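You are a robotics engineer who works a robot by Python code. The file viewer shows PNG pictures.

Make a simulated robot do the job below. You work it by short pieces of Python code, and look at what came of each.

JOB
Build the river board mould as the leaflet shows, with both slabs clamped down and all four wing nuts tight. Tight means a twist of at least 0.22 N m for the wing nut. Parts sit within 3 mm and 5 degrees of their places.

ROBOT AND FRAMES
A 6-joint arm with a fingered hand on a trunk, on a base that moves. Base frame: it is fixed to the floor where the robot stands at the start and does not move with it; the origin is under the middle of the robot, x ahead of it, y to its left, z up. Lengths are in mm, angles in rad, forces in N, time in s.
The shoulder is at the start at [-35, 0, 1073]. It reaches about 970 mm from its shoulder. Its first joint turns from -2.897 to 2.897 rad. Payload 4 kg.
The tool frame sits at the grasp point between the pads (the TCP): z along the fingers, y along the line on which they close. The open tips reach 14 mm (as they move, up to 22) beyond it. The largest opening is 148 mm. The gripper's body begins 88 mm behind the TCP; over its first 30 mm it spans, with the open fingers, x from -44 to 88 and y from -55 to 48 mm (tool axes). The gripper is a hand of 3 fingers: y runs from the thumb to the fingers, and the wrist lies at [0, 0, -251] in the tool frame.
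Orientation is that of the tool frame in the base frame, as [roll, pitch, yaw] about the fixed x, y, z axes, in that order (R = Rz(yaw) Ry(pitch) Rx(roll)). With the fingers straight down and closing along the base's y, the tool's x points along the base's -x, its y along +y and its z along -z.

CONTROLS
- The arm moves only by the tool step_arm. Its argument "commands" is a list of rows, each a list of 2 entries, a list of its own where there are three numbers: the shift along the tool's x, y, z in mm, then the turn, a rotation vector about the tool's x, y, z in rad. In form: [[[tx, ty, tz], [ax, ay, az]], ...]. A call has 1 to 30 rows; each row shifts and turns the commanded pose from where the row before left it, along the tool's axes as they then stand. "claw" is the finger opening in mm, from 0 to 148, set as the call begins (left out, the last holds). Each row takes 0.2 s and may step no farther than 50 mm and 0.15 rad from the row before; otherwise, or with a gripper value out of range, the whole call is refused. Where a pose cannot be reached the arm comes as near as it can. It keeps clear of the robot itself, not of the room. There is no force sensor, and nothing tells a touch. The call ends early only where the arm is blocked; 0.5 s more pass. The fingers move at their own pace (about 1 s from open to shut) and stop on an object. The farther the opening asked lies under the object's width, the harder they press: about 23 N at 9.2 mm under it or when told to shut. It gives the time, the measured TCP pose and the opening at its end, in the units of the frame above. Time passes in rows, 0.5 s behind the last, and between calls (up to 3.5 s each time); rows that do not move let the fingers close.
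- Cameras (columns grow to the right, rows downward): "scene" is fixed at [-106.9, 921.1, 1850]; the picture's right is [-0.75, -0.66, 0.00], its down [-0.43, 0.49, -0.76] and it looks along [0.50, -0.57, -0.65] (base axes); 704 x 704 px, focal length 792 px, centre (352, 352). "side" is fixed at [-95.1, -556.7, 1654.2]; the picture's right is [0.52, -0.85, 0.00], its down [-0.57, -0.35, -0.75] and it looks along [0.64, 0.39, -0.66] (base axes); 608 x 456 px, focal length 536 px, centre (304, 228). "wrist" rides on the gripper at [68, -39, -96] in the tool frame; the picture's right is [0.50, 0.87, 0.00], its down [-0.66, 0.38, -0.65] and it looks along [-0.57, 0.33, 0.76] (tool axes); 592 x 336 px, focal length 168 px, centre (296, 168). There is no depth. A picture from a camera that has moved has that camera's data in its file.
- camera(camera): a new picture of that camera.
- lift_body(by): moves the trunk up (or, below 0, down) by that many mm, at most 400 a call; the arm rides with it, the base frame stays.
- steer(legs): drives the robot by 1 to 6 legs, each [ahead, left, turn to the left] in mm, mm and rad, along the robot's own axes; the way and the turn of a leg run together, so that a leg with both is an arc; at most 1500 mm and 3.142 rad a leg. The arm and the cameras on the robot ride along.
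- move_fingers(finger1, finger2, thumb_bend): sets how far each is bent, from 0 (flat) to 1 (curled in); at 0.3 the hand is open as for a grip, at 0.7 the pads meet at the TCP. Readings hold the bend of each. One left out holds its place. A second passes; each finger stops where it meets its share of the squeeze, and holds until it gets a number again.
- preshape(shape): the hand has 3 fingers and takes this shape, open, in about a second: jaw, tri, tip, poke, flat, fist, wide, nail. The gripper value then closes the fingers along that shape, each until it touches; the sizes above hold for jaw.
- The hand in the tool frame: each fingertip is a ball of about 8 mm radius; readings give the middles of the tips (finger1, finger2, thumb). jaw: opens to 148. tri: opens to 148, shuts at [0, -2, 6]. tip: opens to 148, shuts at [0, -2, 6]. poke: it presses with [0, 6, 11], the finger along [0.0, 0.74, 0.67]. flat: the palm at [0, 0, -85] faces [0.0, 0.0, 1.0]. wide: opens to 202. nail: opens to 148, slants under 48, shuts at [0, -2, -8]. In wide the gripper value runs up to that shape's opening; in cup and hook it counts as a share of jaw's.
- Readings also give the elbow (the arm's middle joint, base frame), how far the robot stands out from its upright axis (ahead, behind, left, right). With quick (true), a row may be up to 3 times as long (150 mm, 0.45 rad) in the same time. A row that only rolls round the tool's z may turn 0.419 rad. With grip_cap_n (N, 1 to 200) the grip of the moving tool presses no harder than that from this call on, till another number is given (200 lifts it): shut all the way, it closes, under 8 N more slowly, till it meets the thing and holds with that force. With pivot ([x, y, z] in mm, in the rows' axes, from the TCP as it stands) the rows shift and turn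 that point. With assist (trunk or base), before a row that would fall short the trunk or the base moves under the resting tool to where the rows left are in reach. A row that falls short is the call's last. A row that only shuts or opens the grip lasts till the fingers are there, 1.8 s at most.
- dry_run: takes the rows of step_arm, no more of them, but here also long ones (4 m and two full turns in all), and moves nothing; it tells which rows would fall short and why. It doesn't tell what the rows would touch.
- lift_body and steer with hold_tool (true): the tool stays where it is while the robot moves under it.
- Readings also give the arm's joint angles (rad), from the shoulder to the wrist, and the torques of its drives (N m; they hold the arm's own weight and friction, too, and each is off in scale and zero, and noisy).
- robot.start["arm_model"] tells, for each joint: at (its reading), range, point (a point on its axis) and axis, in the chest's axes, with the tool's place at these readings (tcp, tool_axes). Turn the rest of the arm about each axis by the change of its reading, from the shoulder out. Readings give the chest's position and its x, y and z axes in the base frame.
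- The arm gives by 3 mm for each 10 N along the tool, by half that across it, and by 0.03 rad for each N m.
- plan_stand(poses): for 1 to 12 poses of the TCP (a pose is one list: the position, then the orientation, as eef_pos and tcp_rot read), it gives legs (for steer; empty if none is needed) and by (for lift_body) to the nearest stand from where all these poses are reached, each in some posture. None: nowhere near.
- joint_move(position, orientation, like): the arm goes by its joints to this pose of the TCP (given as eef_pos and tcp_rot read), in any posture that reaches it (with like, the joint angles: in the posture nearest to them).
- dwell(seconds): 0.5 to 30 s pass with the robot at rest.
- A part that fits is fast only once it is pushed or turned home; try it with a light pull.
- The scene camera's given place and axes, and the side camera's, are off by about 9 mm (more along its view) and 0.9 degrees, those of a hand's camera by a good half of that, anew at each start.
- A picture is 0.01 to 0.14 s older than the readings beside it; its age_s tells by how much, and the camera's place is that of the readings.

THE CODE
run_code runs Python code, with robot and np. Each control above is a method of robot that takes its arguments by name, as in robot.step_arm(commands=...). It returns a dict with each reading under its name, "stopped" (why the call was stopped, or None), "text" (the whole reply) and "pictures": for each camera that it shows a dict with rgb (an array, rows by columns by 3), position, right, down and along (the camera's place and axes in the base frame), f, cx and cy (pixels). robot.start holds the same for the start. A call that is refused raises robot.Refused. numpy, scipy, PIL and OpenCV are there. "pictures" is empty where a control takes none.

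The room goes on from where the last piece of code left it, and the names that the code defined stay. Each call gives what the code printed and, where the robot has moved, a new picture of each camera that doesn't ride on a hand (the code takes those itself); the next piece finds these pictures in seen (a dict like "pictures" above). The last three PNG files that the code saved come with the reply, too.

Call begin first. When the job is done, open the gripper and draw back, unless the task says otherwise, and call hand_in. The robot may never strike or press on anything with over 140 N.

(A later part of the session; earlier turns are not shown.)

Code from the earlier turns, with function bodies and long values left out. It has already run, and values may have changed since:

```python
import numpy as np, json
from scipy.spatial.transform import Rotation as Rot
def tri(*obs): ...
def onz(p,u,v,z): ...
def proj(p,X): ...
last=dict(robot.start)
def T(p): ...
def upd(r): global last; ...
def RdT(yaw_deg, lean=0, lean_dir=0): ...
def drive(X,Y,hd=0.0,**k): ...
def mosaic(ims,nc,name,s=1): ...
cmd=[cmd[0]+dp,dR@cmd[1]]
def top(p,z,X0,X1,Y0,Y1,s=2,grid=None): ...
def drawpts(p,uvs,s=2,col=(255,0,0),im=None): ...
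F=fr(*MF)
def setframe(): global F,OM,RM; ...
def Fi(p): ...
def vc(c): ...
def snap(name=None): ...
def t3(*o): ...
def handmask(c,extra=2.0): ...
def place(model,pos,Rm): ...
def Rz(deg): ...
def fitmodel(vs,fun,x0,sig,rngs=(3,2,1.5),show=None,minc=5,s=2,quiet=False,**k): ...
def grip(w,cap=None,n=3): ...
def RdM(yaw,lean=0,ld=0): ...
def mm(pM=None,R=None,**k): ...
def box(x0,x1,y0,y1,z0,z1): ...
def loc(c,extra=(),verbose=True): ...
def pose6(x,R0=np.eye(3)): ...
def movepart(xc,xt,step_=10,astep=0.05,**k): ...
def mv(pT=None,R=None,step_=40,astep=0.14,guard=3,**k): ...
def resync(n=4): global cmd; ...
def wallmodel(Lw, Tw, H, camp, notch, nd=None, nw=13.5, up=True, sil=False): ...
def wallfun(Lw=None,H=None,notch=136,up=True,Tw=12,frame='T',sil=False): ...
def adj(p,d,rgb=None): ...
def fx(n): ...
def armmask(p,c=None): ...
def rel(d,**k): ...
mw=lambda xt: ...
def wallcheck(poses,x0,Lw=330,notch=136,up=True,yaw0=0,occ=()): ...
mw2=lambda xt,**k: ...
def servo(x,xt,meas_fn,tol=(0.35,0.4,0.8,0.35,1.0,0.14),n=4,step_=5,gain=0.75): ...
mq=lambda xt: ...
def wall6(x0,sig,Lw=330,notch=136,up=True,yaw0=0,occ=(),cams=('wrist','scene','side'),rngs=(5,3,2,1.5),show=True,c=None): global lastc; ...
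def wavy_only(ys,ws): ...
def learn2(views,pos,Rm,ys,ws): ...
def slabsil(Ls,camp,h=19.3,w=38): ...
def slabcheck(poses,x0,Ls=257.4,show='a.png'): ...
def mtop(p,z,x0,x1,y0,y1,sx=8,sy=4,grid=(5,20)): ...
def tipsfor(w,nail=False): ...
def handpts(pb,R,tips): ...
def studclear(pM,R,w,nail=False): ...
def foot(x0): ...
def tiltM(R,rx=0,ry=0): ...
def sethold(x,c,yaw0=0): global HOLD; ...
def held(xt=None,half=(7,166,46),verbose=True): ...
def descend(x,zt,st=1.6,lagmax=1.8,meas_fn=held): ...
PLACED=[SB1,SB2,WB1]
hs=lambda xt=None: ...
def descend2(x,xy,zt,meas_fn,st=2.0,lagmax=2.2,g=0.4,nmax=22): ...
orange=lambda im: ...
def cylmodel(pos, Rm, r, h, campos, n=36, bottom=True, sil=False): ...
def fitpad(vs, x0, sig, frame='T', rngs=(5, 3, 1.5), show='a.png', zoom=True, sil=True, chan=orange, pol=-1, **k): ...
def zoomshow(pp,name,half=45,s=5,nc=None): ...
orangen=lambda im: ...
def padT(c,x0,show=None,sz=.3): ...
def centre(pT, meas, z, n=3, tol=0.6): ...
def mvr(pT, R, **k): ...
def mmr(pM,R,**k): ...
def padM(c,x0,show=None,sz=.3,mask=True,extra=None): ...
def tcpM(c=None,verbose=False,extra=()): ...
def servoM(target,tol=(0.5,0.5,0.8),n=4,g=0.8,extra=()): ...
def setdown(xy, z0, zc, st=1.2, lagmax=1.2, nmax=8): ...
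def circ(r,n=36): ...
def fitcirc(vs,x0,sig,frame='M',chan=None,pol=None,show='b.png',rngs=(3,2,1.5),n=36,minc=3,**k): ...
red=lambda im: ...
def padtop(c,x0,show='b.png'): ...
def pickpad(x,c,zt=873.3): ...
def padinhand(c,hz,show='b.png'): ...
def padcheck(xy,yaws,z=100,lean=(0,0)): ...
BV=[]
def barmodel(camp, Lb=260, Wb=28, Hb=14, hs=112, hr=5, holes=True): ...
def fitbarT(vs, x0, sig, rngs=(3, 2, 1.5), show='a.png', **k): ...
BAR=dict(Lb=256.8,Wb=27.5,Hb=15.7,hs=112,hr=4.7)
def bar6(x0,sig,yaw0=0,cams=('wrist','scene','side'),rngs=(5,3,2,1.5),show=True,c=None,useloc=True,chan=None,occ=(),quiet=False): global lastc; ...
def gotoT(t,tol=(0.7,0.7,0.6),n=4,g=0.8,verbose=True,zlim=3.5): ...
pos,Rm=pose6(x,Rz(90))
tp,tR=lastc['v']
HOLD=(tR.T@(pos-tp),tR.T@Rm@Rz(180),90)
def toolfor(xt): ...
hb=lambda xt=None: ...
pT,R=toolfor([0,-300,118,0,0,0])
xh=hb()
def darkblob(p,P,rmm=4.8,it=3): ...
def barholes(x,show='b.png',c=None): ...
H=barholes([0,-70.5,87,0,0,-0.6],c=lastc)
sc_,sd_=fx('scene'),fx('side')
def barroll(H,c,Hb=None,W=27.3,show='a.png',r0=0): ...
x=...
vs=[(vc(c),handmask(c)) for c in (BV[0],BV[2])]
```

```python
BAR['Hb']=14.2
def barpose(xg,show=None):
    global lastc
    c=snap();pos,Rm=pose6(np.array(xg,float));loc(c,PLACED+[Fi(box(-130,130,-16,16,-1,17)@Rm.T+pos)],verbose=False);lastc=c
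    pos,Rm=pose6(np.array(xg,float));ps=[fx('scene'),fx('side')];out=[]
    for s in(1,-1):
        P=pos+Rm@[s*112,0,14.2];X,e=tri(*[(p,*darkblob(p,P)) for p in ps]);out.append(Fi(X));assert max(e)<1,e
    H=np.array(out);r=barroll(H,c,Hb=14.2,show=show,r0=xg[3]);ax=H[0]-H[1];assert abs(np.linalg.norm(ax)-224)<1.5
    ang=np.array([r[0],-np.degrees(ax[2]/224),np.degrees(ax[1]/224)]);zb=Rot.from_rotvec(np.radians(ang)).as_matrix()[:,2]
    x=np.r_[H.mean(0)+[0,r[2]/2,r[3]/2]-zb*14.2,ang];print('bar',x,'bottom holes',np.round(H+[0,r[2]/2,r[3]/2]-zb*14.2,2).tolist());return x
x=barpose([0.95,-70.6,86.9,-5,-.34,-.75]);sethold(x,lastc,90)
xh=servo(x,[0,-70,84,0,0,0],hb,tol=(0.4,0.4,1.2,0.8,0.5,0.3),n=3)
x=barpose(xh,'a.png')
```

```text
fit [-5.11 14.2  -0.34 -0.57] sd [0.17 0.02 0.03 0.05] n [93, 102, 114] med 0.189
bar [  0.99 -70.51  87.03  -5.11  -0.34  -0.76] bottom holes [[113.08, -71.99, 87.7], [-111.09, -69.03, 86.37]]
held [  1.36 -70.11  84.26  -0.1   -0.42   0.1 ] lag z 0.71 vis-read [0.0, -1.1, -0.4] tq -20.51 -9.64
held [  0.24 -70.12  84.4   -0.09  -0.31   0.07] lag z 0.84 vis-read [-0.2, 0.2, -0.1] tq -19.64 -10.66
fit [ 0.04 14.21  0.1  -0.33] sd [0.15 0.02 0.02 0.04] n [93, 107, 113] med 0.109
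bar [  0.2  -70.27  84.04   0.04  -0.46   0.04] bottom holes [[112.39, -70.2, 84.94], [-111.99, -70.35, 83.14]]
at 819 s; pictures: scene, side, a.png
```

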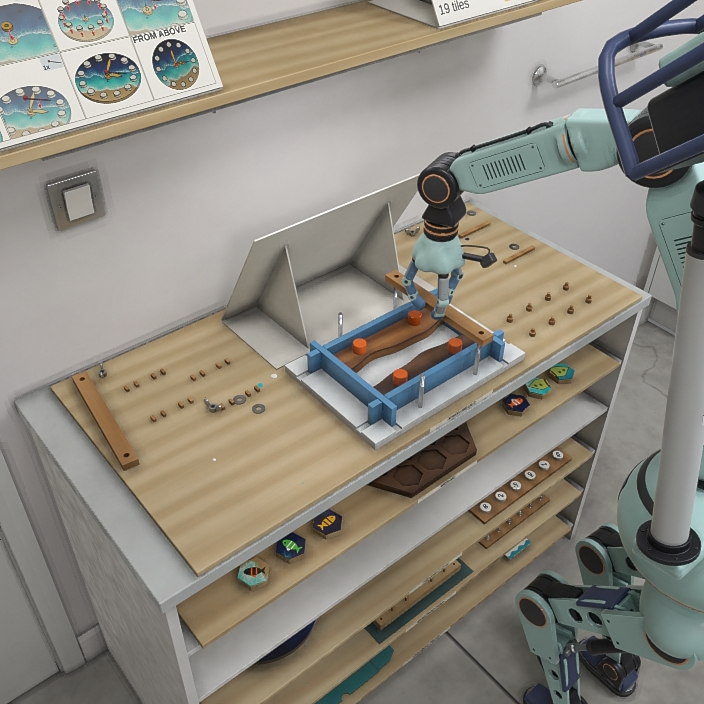

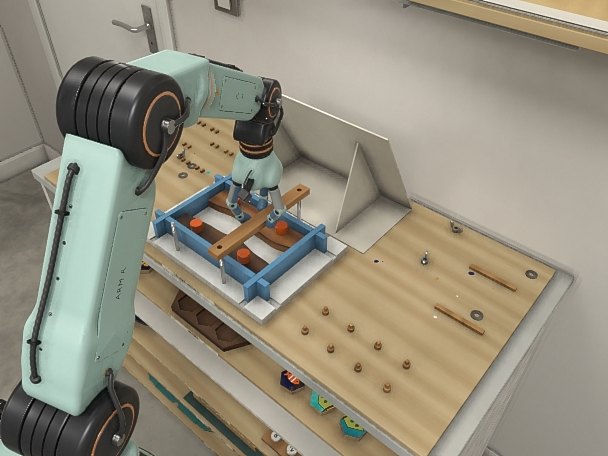

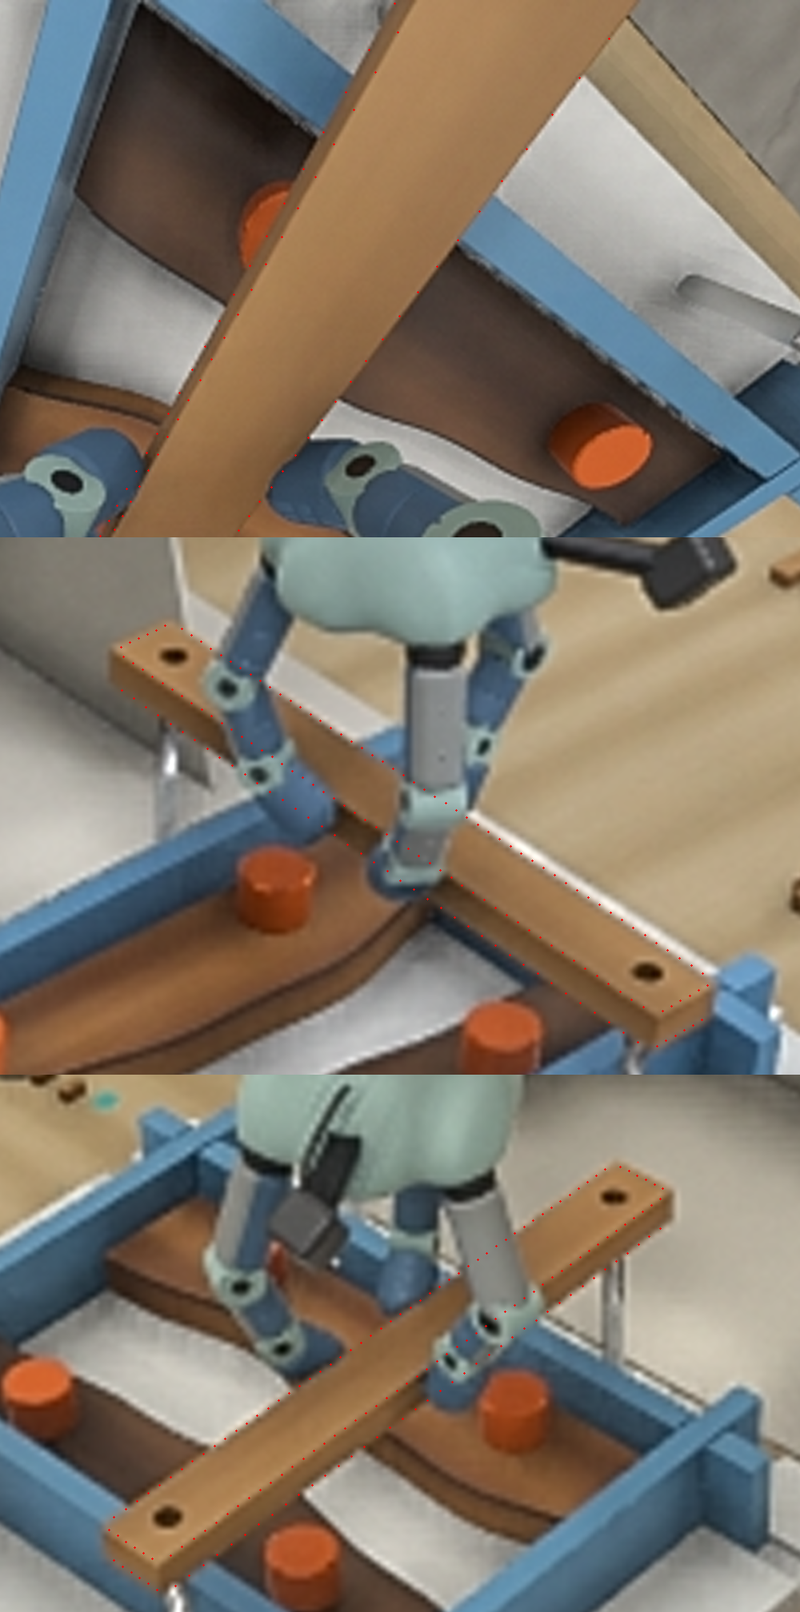

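```python
sethold(x,lastc,90)
def barholes2(xg):
    pos,Rm=pose6(np.array(xg,float));ps=[fx('scene'),fx('side')]
    return np.array([Fi(tri(*[(p,*darkblob(p,pos+Rm@[s*112,0,14.2])) for p in ps])[0]) for s in(1,-1)])-[0,0,14.2]
def bardown(xh,y,zt,st=1.6):
    zc=xh[2]
    for i in range(14):
        e=np.clip((np.array([0,y])-xh[:2])*.4,-.4,.4);rel([e[0],e[1],-st],step_=2);zc-=st;xh=hb();H=barholes2(xh)
        dz=H[:,2]-(xh[2]-np.array([1,-1])*112*np.radians(xh[4]));print('    holes',np.round(H,1).tolist(),'slip',np.round(dz,1))
        if xh[2]<zt or xh[2]-zc>2.2 or np.abs(dz).max()>1.5: break
    return xh
rel([0,0.2,-4],step_=3);xh=bardown(hb(),-70,68)
```

```text
held [ -0.26 -70.87  79.74   0.12  -0.52   0.06] lag z 0.53 vis-read [-1.2, 0.2, 0.4] tq -19.91 -9.51
held [ -0.32 -70.79  78.25   0.09  -0.56   0.08] lag z 0.63 vis-read [-0.0, -0.7, -0.5] tq -19.23 -9.79
    holes [[111.8, -70.4, 79.5], [-112.6, -70.8, 77.5]] slip [0.1 0.3]
held [ -0.15 -70.66  76.53   0.03  -0.53   0.1 ] lag z 0.51 vis-read [-0.4, -0.1, 0.1] tq -19.47 -9.75
    holes [[111.7, -70.5, 77.9], [-112.5, -70.7, 75.9]] slip [0.3 0.4]
held [  0.48 -69.99  75.04   0.04  -0.6    0.1 ] lag z 0.62 vis-read [0.1, 0.5, 0.4] tq -19.47 -10.43
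    holes [[112.4, -69.9, 76.5], [-111.7, -70.3, 74.3]] slip [0.2 0.5]
held [  0.53 -69.96  73.07   0.03  -0.52   0.11] lag z 0.24 vis-read [0.2, -0.1, -0.2] tq -19.07 -9.88
    holes [[112.8, -69.7, 74.4], [-111.7, -70.0, 72.5]] slip [0.3 0.5]
held [ -1.19 -70.22  72.08   0.16  -0.62   0.06] lag z 0.87 vis-read [-0.1, 0.1, -0.3] tq -18.62 -10.05
    holes [[110.8, -70.1, 73.1], [-113.4, -70.1, 71.4]] slip [-0.2  0.5]
held [ -0.39 -69.56  70.05  -0.02  -0.44   0.11] lag z 0.42 vis-read [-0.6, -0.0, 0.0] tq -19.53 -10.25
    holes [[111.5, -69.9, 71.5], [-113.0, -69.9, 69.7]] slip [0.6 0.5]
held [ -0.05 -70.82  68.81   0.16  -0.56   0.05] lag z 0.8 vis-read [-0.4, 1.0, -0.2] tq -20.09 -9.95
    holes [[112.1, -70.4, 69.8], [-112.3, -70.5, 68.0]] slip [-0.1  0.3]
held [  0.42 -69.93  67.48   0.1   -0.62   0.08] lag z 1.07 vis-read [-0.4, -0.1, 0.1] tq -19.52 -10.51
    holes [[112.1, -70.0, 69.2], [-112.1, -70.4, 67.2]] slip [0.5 1. ]
at 824 s; pictures: scene, side
```

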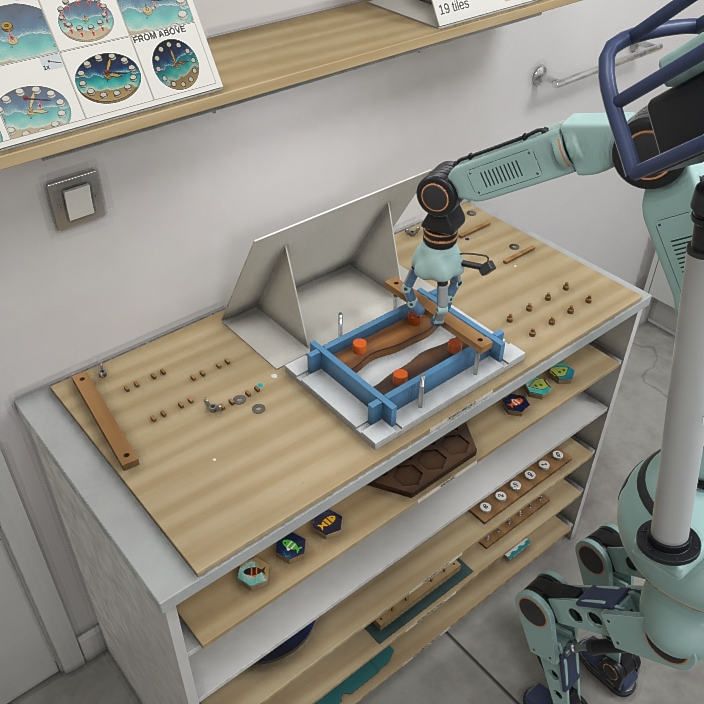

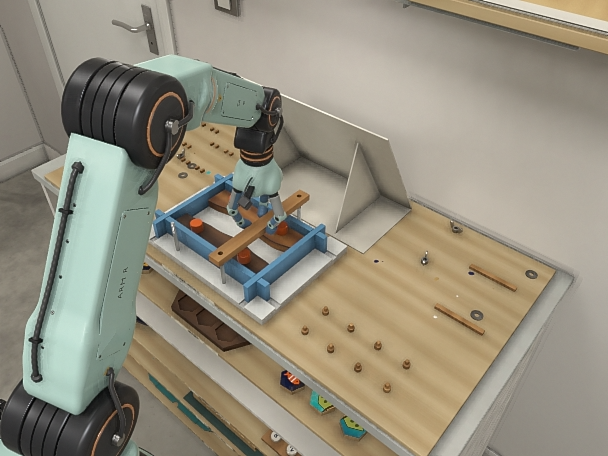

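```python
movepart(xh,[0,-70,65,0,-0.05,xh[5]],step_=3,quiet=True);xh=hb()
xh=descend2(xh,[0,-70],45,hb,st=3,lagmax=2.2)
xh=descend2(xh,[0,-70],38,hb,st=1.3,lagmax=1.4,nmax=7)
x=bar6(xh,[1,1,1,1,1,1],rngs=(2,1.5),occ=[])
```

```text
held [  0.6  -69.78  65.49   0.06   0.16   0.05] lag z 1.57 vis-read [-0.2, 0.4, -0.5] tq -19.57 -9.94
held [  0.02 -70.34  62.3    0.01   0.2    0.08] lag z 1.37 vis-read [-0.2, 0.2, -0.3] tq -19.12 -9.41
held [ -0.76 -69.54  59.34  -0.09   0.17   0.11] lag z 1.4 vis-read [0.8, 0.6, -0.6] tq -19.78 -9.8
held [ -0.56 -69.65  55.19   0.01   0.18   0.1 ] lag z 0.27 vis-read [-0.6, -0.5, -0.7] tq -20.28 -9.49
held [ -0.57 -69.59  52.95   0.     0.19   0.08] lag z 1.02 vis-read [-0.3, -0.5, 0.2] tq -20.11 -9.61
held [ -0.1  -70.74  49.7    0.06   0.12   0.11] lag z 0.78 vis-read [-0.7, 0.0, -0.5] tq -19.23 -9.58
held [  0.17 -70.53  46.85   0.02   0.18   0.07] lag z 0.93 vis-read [-0.4, 0.1, 0.2] tq -20.24 -9.55
held [  0.2  -70.47  43.01  -0.01   0.1    0.11] lag z 0.08 vis-read [-0.2, -0.5, -0.0] tq -19.81 -9.46
held [  0.39 -69.47  42.04  -0.04   0.22   0.09] lag z 0.41 vis-read [-0.5, 1.2, -0.3] tq -20.74 -9.52
held [ -0.34 -70.19  40.72  -0.08   0.19   0.11] lag z 0.38 vis-read [0.0, 0.3, -0.4] tq -20.28 -8.9
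held [  0.1  -69.87  40.67   0.03   0.08   0.06] lag z 1.65 vis-read [-1.1, 0.3, -0.1] tq -18.31 -9.17
fit [ -0.84 -69.92  41.14  -0.45  -0.09  -0.01] sd [0.11 0.03 0.05 0.14 0.03 0.02] n [105, 106, 110] med 0.122
  holes(bottom) [[111.16, -69.93, 41.31], [-112.84, -69.91, 40.98]] in hand [ 1.   -6.85 16.55]
at 832 s; pictures: scene, side, a.png
```

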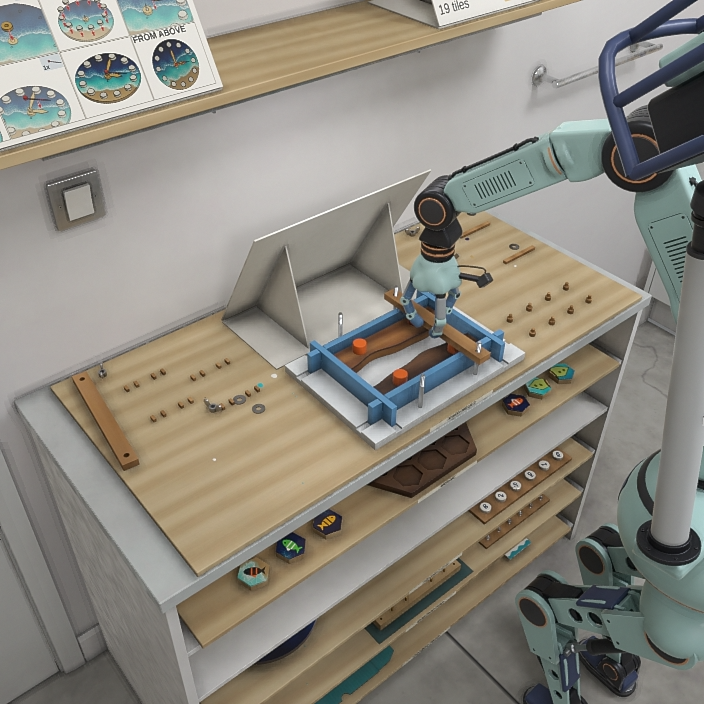

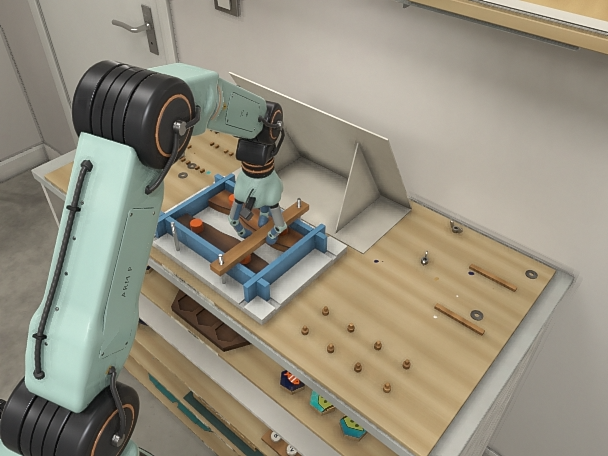

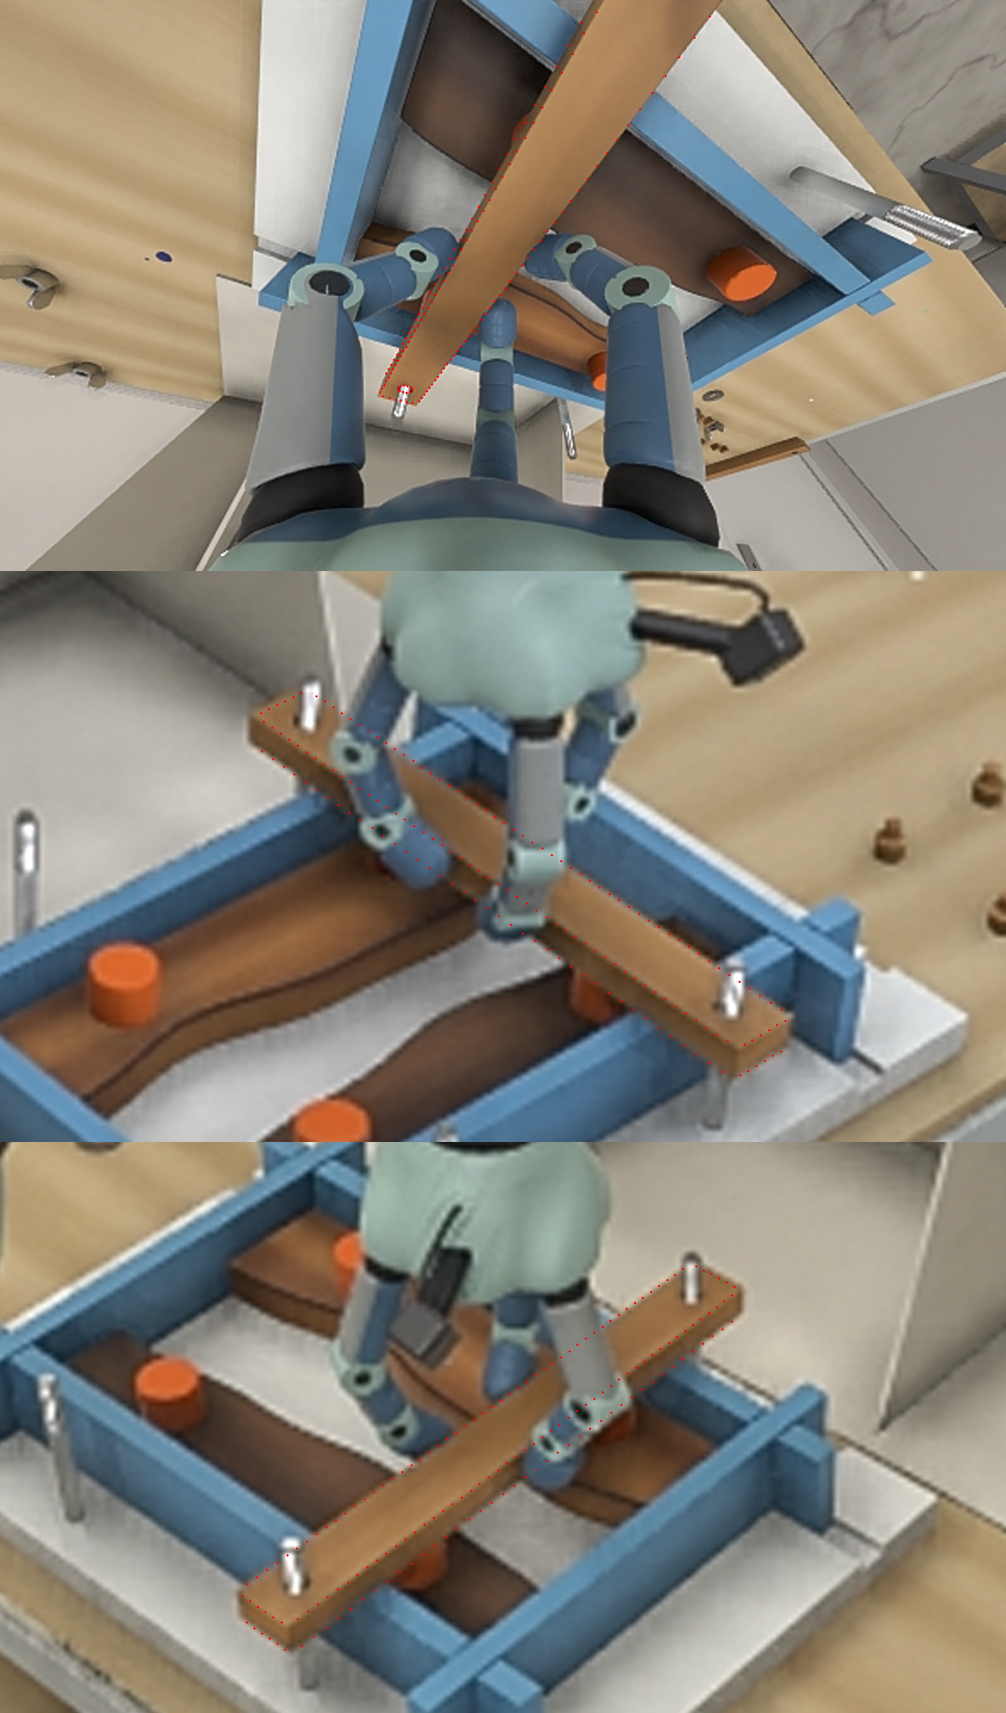

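```python
rel([0,0,1.2]);grip(44);grip(50,n=2);rel([0,0,45],step_=12)
BB1=box(-129,129,-84,-56,41,56);PLACED.append(BB1)
mm([-40,-80,180],RdM(0),quiet=True,claw=58)
drive(114,580);resync();print(T(last['chest position']))
mv([700,600,960],RdT(-20),quiet=True,claw=100);c1=snap()
mv([720,600,950],RdT(-100),quiet=True);c2=snap()
vs=[(vc(c),handmask(c)) for c in (c1,c2)]
xb2=fitbarT(vs,[768,605,860.8,-5.7,256.8,27.4,14.2,112,4.8],[6,6,1,2,.1,.2,.1,.05,.2],rngs=(8,5,3,1.5),s=2)
```

```text
grip 43.8 [[26.5, 15.5, 5.8], [-25.5, 14.9, 6.1], [0.3, -30.3, 5.6]] 
grip 49.4 [[28.2, 16.3, 5.7], [-27.7, 16.1, 5.8], [-0.6, -32.6, 5.9]] 
base [119.777, 586.931, 0.003] None
t 843.7 T [ 523.   732.  1057.9] z-axis [-0.001, 0.005, -1.0] yaw 0.2 w 57.7 q [-0.354, 0.073, 0.0, 1.707, -0.063, 1.192, -1.203] stopped None
resync [-1.08 -0.25 -0.27 -0.86 -1.49 -0.79] [0.7  0.43 0.36 0.91 1.89 2.78]
[  54.46  588.93 1052.8 ]
fit [765.1  601.68 861.8   -5.7  256.91  27.51  14.37 112.     4.85] sd [0.06 0.03 0.1  0.02 0.09 0.04 0.09 0.04 0.04] n [181, 103] med 0.107
at 852 s; pictures: scene, side, a.png
```

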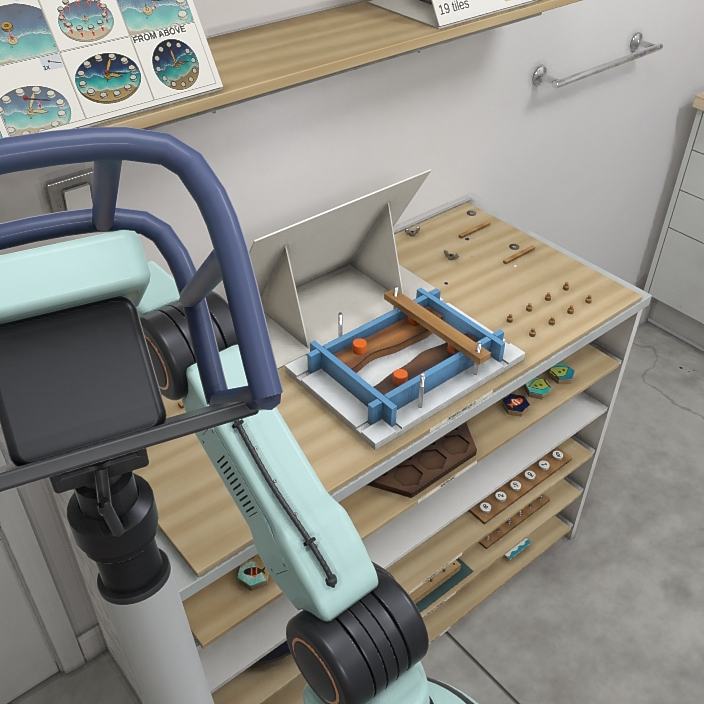

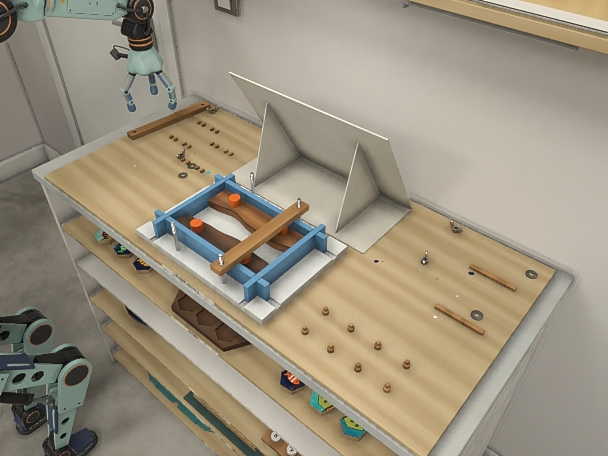

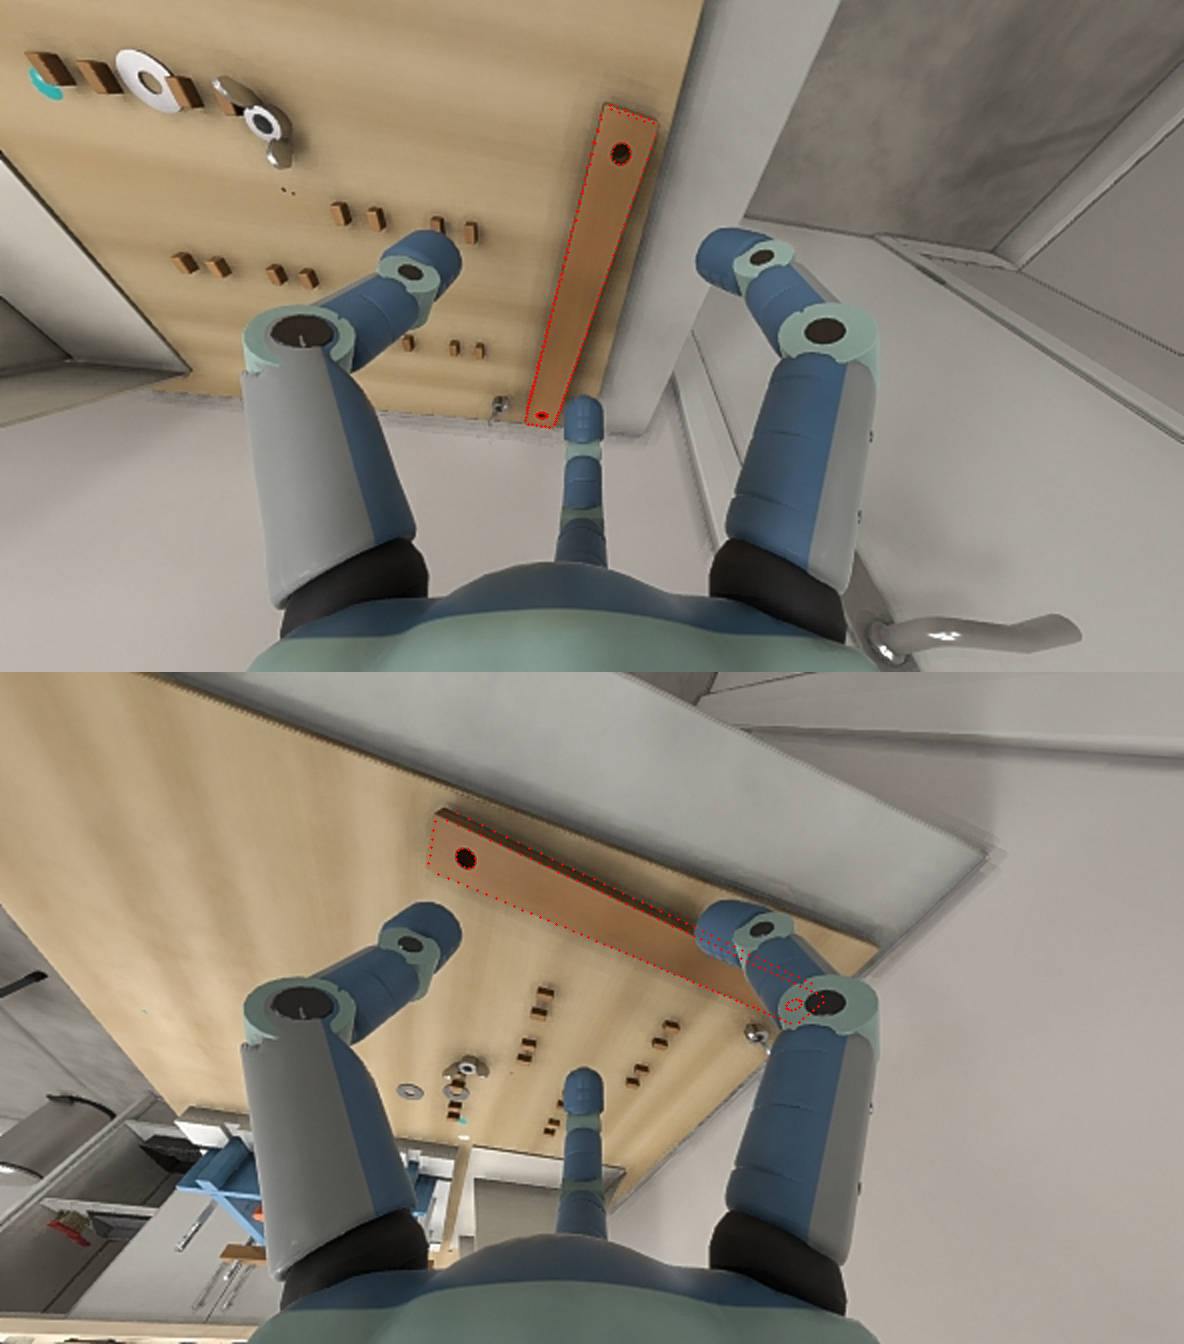

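```python
mv([750,609,930],RdT(-5.7),quiet=True,claw=56);mv([766,609,900],step_=15)
c=snap();x=fitbarT([(vc(c),handmask(c))],xb2,[2,2,.5,1,.1,.2,.1,.05,.2],show=None);print(T(c['m'][0]))
tg=np.array([765.1+0.72,x[1]+7.3,877.2])
mv(T(cmd[0])+[0,0,-18],step_=8,quiet=True)
p,c=gotoT(tg,zlim=2,n=3)
grip(44,cap=14);grip(35,n=5)
mv(T(cmd[0])+[0,0,10],step_=4,quiet=True);mv(T(cmd[0])+[-5,0,30],step_=8,quiet=True);c=snap('a.png');print(last['fingertips'])
```

```text
mv [766. 609. 900.] err [ 0.07 -0.94  0.4 ] [-0.09  5.03 -2.33] w 54.9 q [-0.03, 0.85, 0.0, 0.81, -0.01, 1.3, -1.44] 
fit [765.42 600.81 861.89  -5.72 256.95  27.43  14.34 111.97   4.64] sd [0.65 0.05 0.41 0.02 0.1  0.1  0.1  0.05 0.09] n [123] med 0.056
[765.83 607.88 899.95]
  at [765.69 607.52 883.45] cmd-z 882.0 tq -28.77 -10.42
  at [766.38 608.35 877.71] cmd-z 875.8 tq -27.12 -8.76
grip 43.9 [[25.8, 15.8, 6.4], [-24.7, 13.6, 5.7], [-0.4, -30.4, 6.5]] 
grip 36.6 [[16.3, 13.2, 4.3], [-15.5, 13.1, 3.3], [0.3, -27.8, 6.1]] 
[[15.4, 12.9, 4.0], [-15.3, 13.0, 3.8], [0.3, -27.8, 6.1]]
at 863 s; pictures: scene, side, a.png
```

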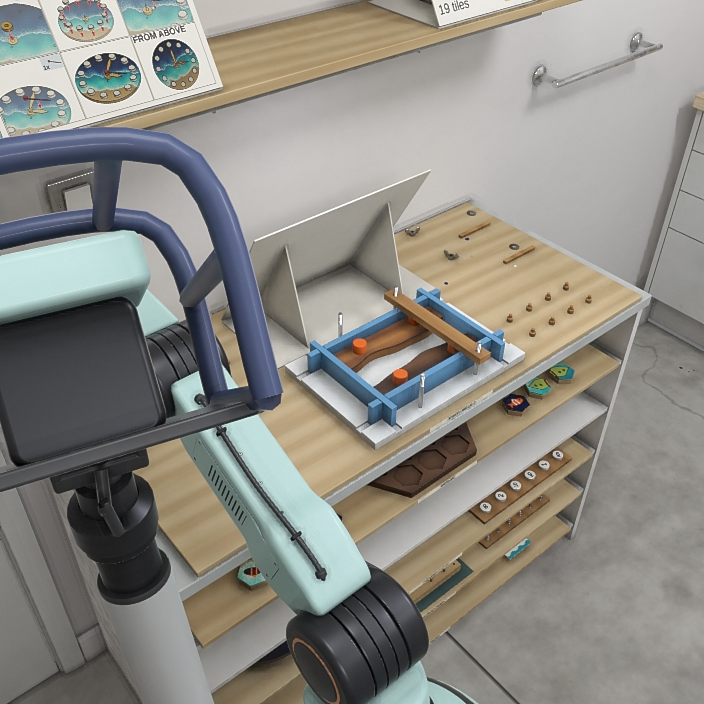

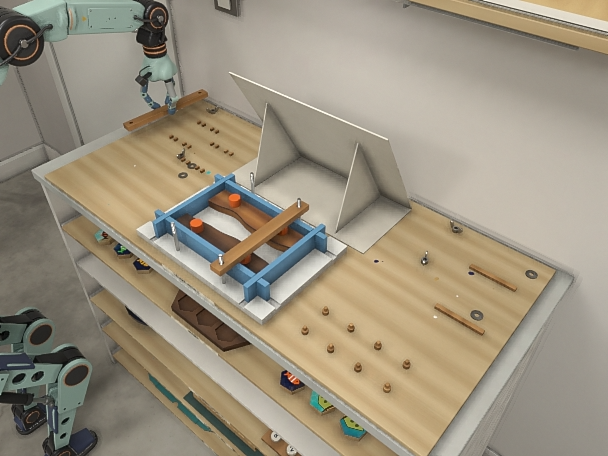

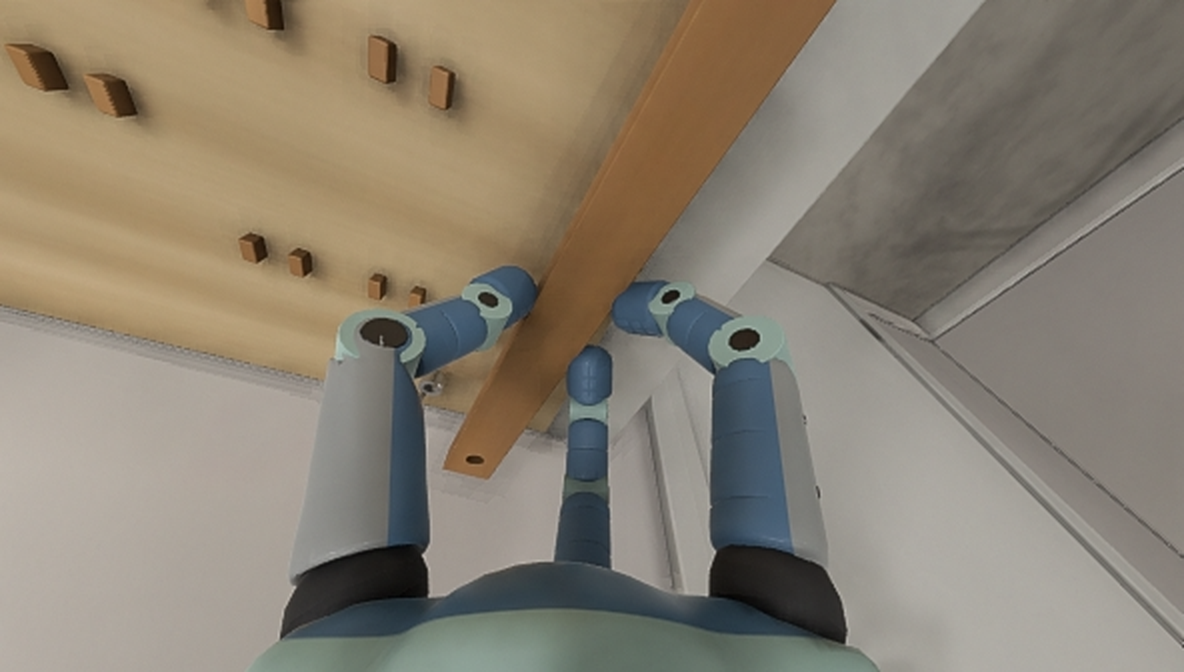

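```python
mv([720,590,950],step_=15,quiet=True);mv([530,540,1015],RdT(0),step_=20,quiet=True)
drive(106,110);resync()
mm([0,77,135],RdM(0),step_=20,quiet=True);mm([0,77,103],step_=10)
c=snap();x0=np.r_[Fi(c['m'][0]+c['m'][1]@[0,-7,16.3]),0,0,0]
x=bar6(x0,[2,2,1,1,2,2],rngs=(4,3,2,1.5),show=False)
x=barpose(x,'a.png')
```

```text
base [108.828, 115.124, 0.006] None
t 871.3 T [ 519.9   70.  1015.4] z-axis [0.003, 0.003, -1.0] yaw 0.8 w 36.4 q [0.12, 0.073, 0.0, 1.826, 0.028, 1.063, -1.705] stopped None
resync [ 0.62  0.84 -0.45 -0.01  1.51 -2.83] [0.64 0.48 0.34 1.83 3.26 1.89]
mv [548.5 163.2 980.5] err [0.97 0.29 1.01] [-1.57 -2.02 -1.03] w 36.4 q [-0.1, 0.18, 0.0, 1.78, -0.02, 1.0, -1.46] 
fit [ -0.06  67.93  86.8  -18.48   0.85  -0.61] sd [0.21 0.07 0.1  0.24 0.05 0.05] n [59, 45, 82] med 0.382
  holes(bottom) [[111.92, 66.51, 85.36], [-112.04, 69.36, 88.25]] in hand [ 0.07 -9.12 16.57]
Traceback (most recent call last):
  File "code155", line 6, in <module>
    x=barpose(x,'a.png')
  File "code150", line 7, in barpose
    P=pos+Rm@[s*112,0,14.2];X,e=tri(*[(p,*darkblob(p,P)) for p in ps]);out.append(Fi(X));assert max(e)<1,e
                                                                                                ^^^^^^^^
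AssertionError: [6.3, 6.3]
at 878 s; pictures: scene, side
```

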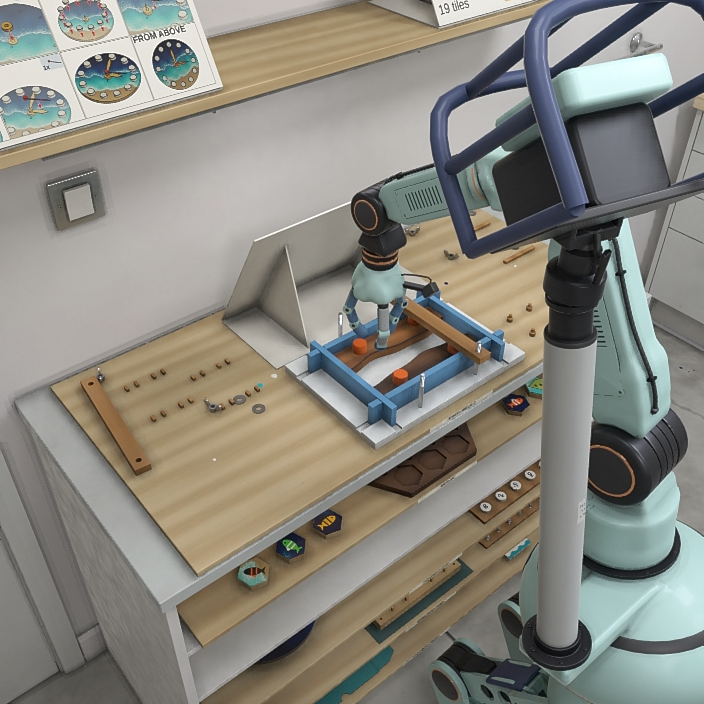

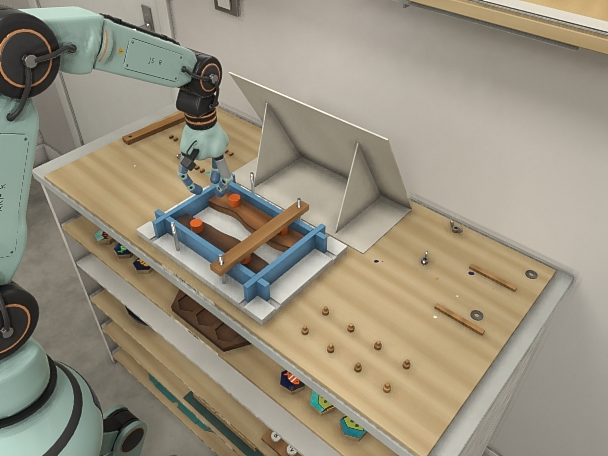

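```python
sc_=fx('scene');print([T(onz(sc_,*darkblob(sc_,onz(sc_,u,v,876)),876)) for u,v in ((88,383),(139,461))])
mm([-30,77,180],RdM(0),quiet=True,claw=100)
drive(114,560);resync();print(T(last['chest position']))
mv([690,590,960],RdT(-20),quiet=True,claw=100);c1=snap()
mv([740,590,950],RdT(-75),quiet=True);c2=snap()
mosaic([c1['rgb'],c2['rgb']],1,'a.png',2)
```

```text
[array([855.08, 583.39, 876.  ]), array([631.49, 602.21, 876.  ])]
base [113.159, 551.567, 0.018] None
t 883.3 T [ 519.1  605.8 1057.3] z-axis [0.004, 0.001, -1.0] yaw 1.0 w 98.1 q [-0.113, 0.031, 0.0, 1.754, -0.023, 1.175, -1.45] stopped None
resync [ 0.57 -1.72  0.71 -0.46  1.64  0.77] [0.67 1.14 0.64 1.08 2.16 2.77]
[  43.86  551.96 1052.9 ]
at 890 s; pictures: scene, side, a.png
```

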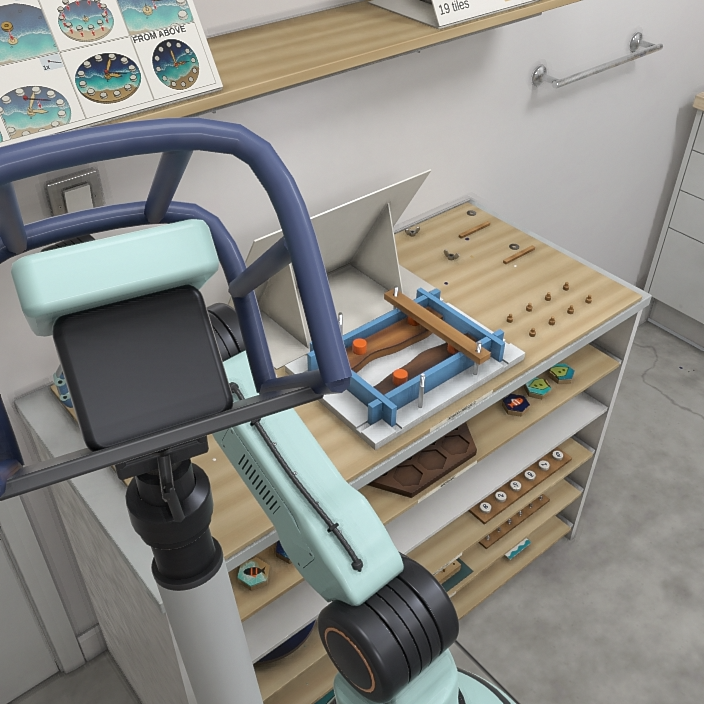

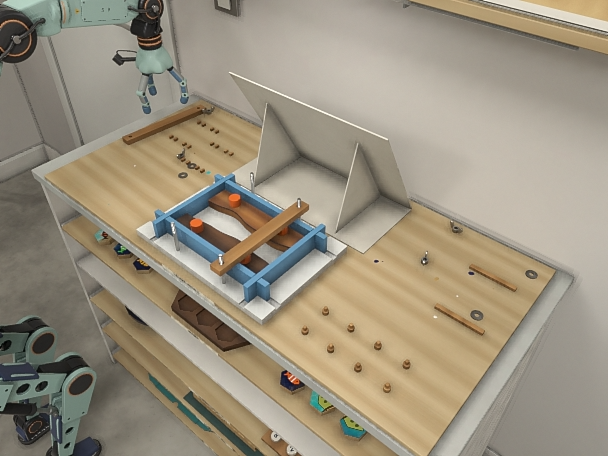

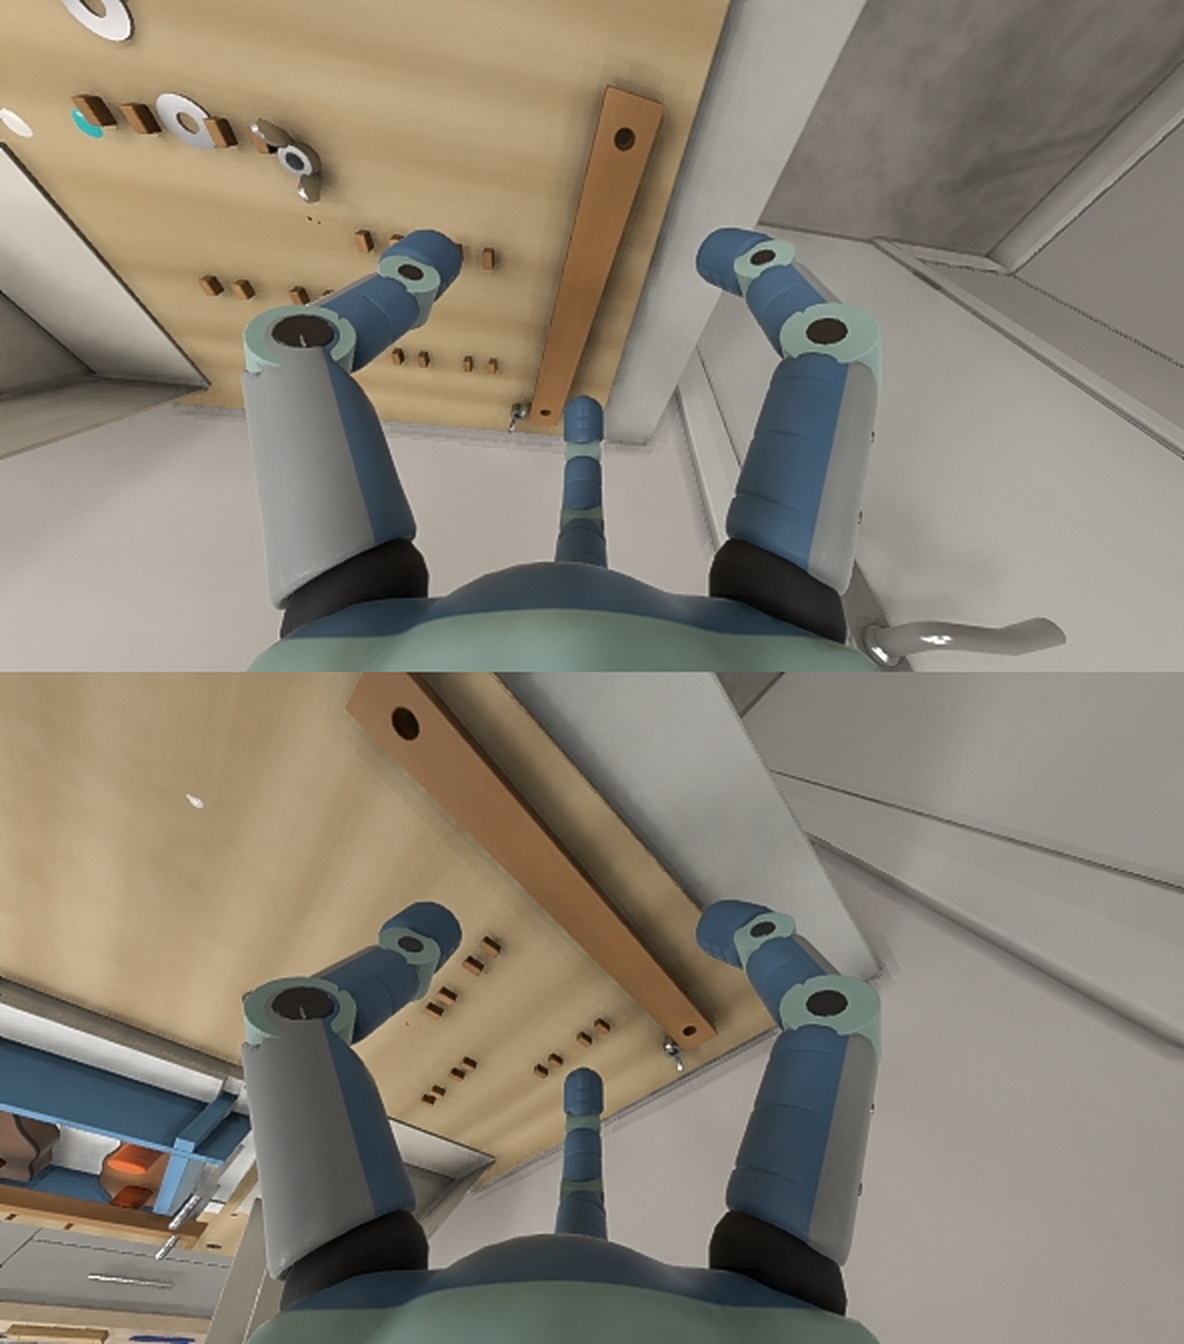

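```python
vs=[(vc(c),handmask(c)) for c in (c1,c2)]
xb2=fitbarT(vs,[743.3,592.8,861.5,-4.8,256.8,27.4,14.2,112,4.8],[4,4,1,2,.1,.2,.1,.05,.2],rngs=(5,3,1.5),show=None)
mosaic([top(vc(c),869,690,910,440,640,s=4,grid=20) for c in (c1,c2)],2,'b.png')
a=np.radians(xb2[3]);tg=np.array([xb2[0]-7.3*np.sin(a),xb2[1]+7.3*np.cos(a),876.8])
mv([tg[0],tg[1],930],RdT(xb2[3]),quiet=True,claw=56);mv([tg[0],tg[1],884],step_=12)
p,c=gotoT(tg,zlim=3,n=3)
grip(44,cap=6);grip(30,n=4)
mv(T(cmd[0])+[0,0,-2.5],step_=2,quiet=True);print(last['joint torques']);grip(26,cap=16,n=4);c=snap();print(T(c['m'][0]))
mv(T(cmd[0])+[0,0,10],step_=3,quiet=True);c0=snap();print(last['fingertips'],last['width'])
mv(T(cmd[0])+[0,0,10],step_=3,quiet=True);upd(robot.dwell(seconds=2));c=snap();print(last['fingertips'],last['width'],T(c['m'][0]))
mosaic([c0['rgb'],c['rgb']],1,'a.png',1.8)
```

```text
fit [742.9  592.67 861.62  -4.74 256.97  27.37  14.31 111.91   4.91] sd [0.06 0.02 0.11 0.01 0.1  0.04 0.09 0.04 0.04] n [166, 146] med 0.122
mv [743.5 599.9 884. ] err [1.02 0.69 0.2 ] [-2.83 -2.78  3.94] w 54.9 q [-0.06, 0.82, 0.0, 0.93, -0.01, 1.22, -1.41] 
  at [744.74 599.73 884.83] cmd-z 884.0 tq -28.58 -10.44
  at [743.53 600.51 877.92] cmd-z 876.0 tq -27.52 -9.43
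  at [743.48 599.8  876.87] cmd-z 875.1 tq -26.59 -8.54
grip 41.3 [[22.1, 13.7, 5.5], [-22.8, 14.4, 4.6], [0.2, -26.8, 4.8]] 
grip 40.0 [[21.8, 13.7, 4.9], [-20.3, 13.0, 4.0], [0.2, -26.8, 4.8]] 
[-0.76, -23.06, 0.35, -7.22, 0.08, -0.14, 0.03]
grip 37.7 [[13.0, 10.6, 1.4], [-14.8, 10.8, 2.5], [0.2, -26.8, 4.8]] 
[742.8  599.49 876.4 ]
[[9.2, 12.3, 1.0], [-9.9, 11.6, 0.3], [-0.1, -26.2, 5.1]] 36.8
[[9.9, 11.4, 0.7], [-9.9, 11.6, 0.3], [-0.1, -26.2, 5.1]] 36.6 [741.84 600.06 892.04]
at 903 s; pictures: scene, side, b.png, a.png
```

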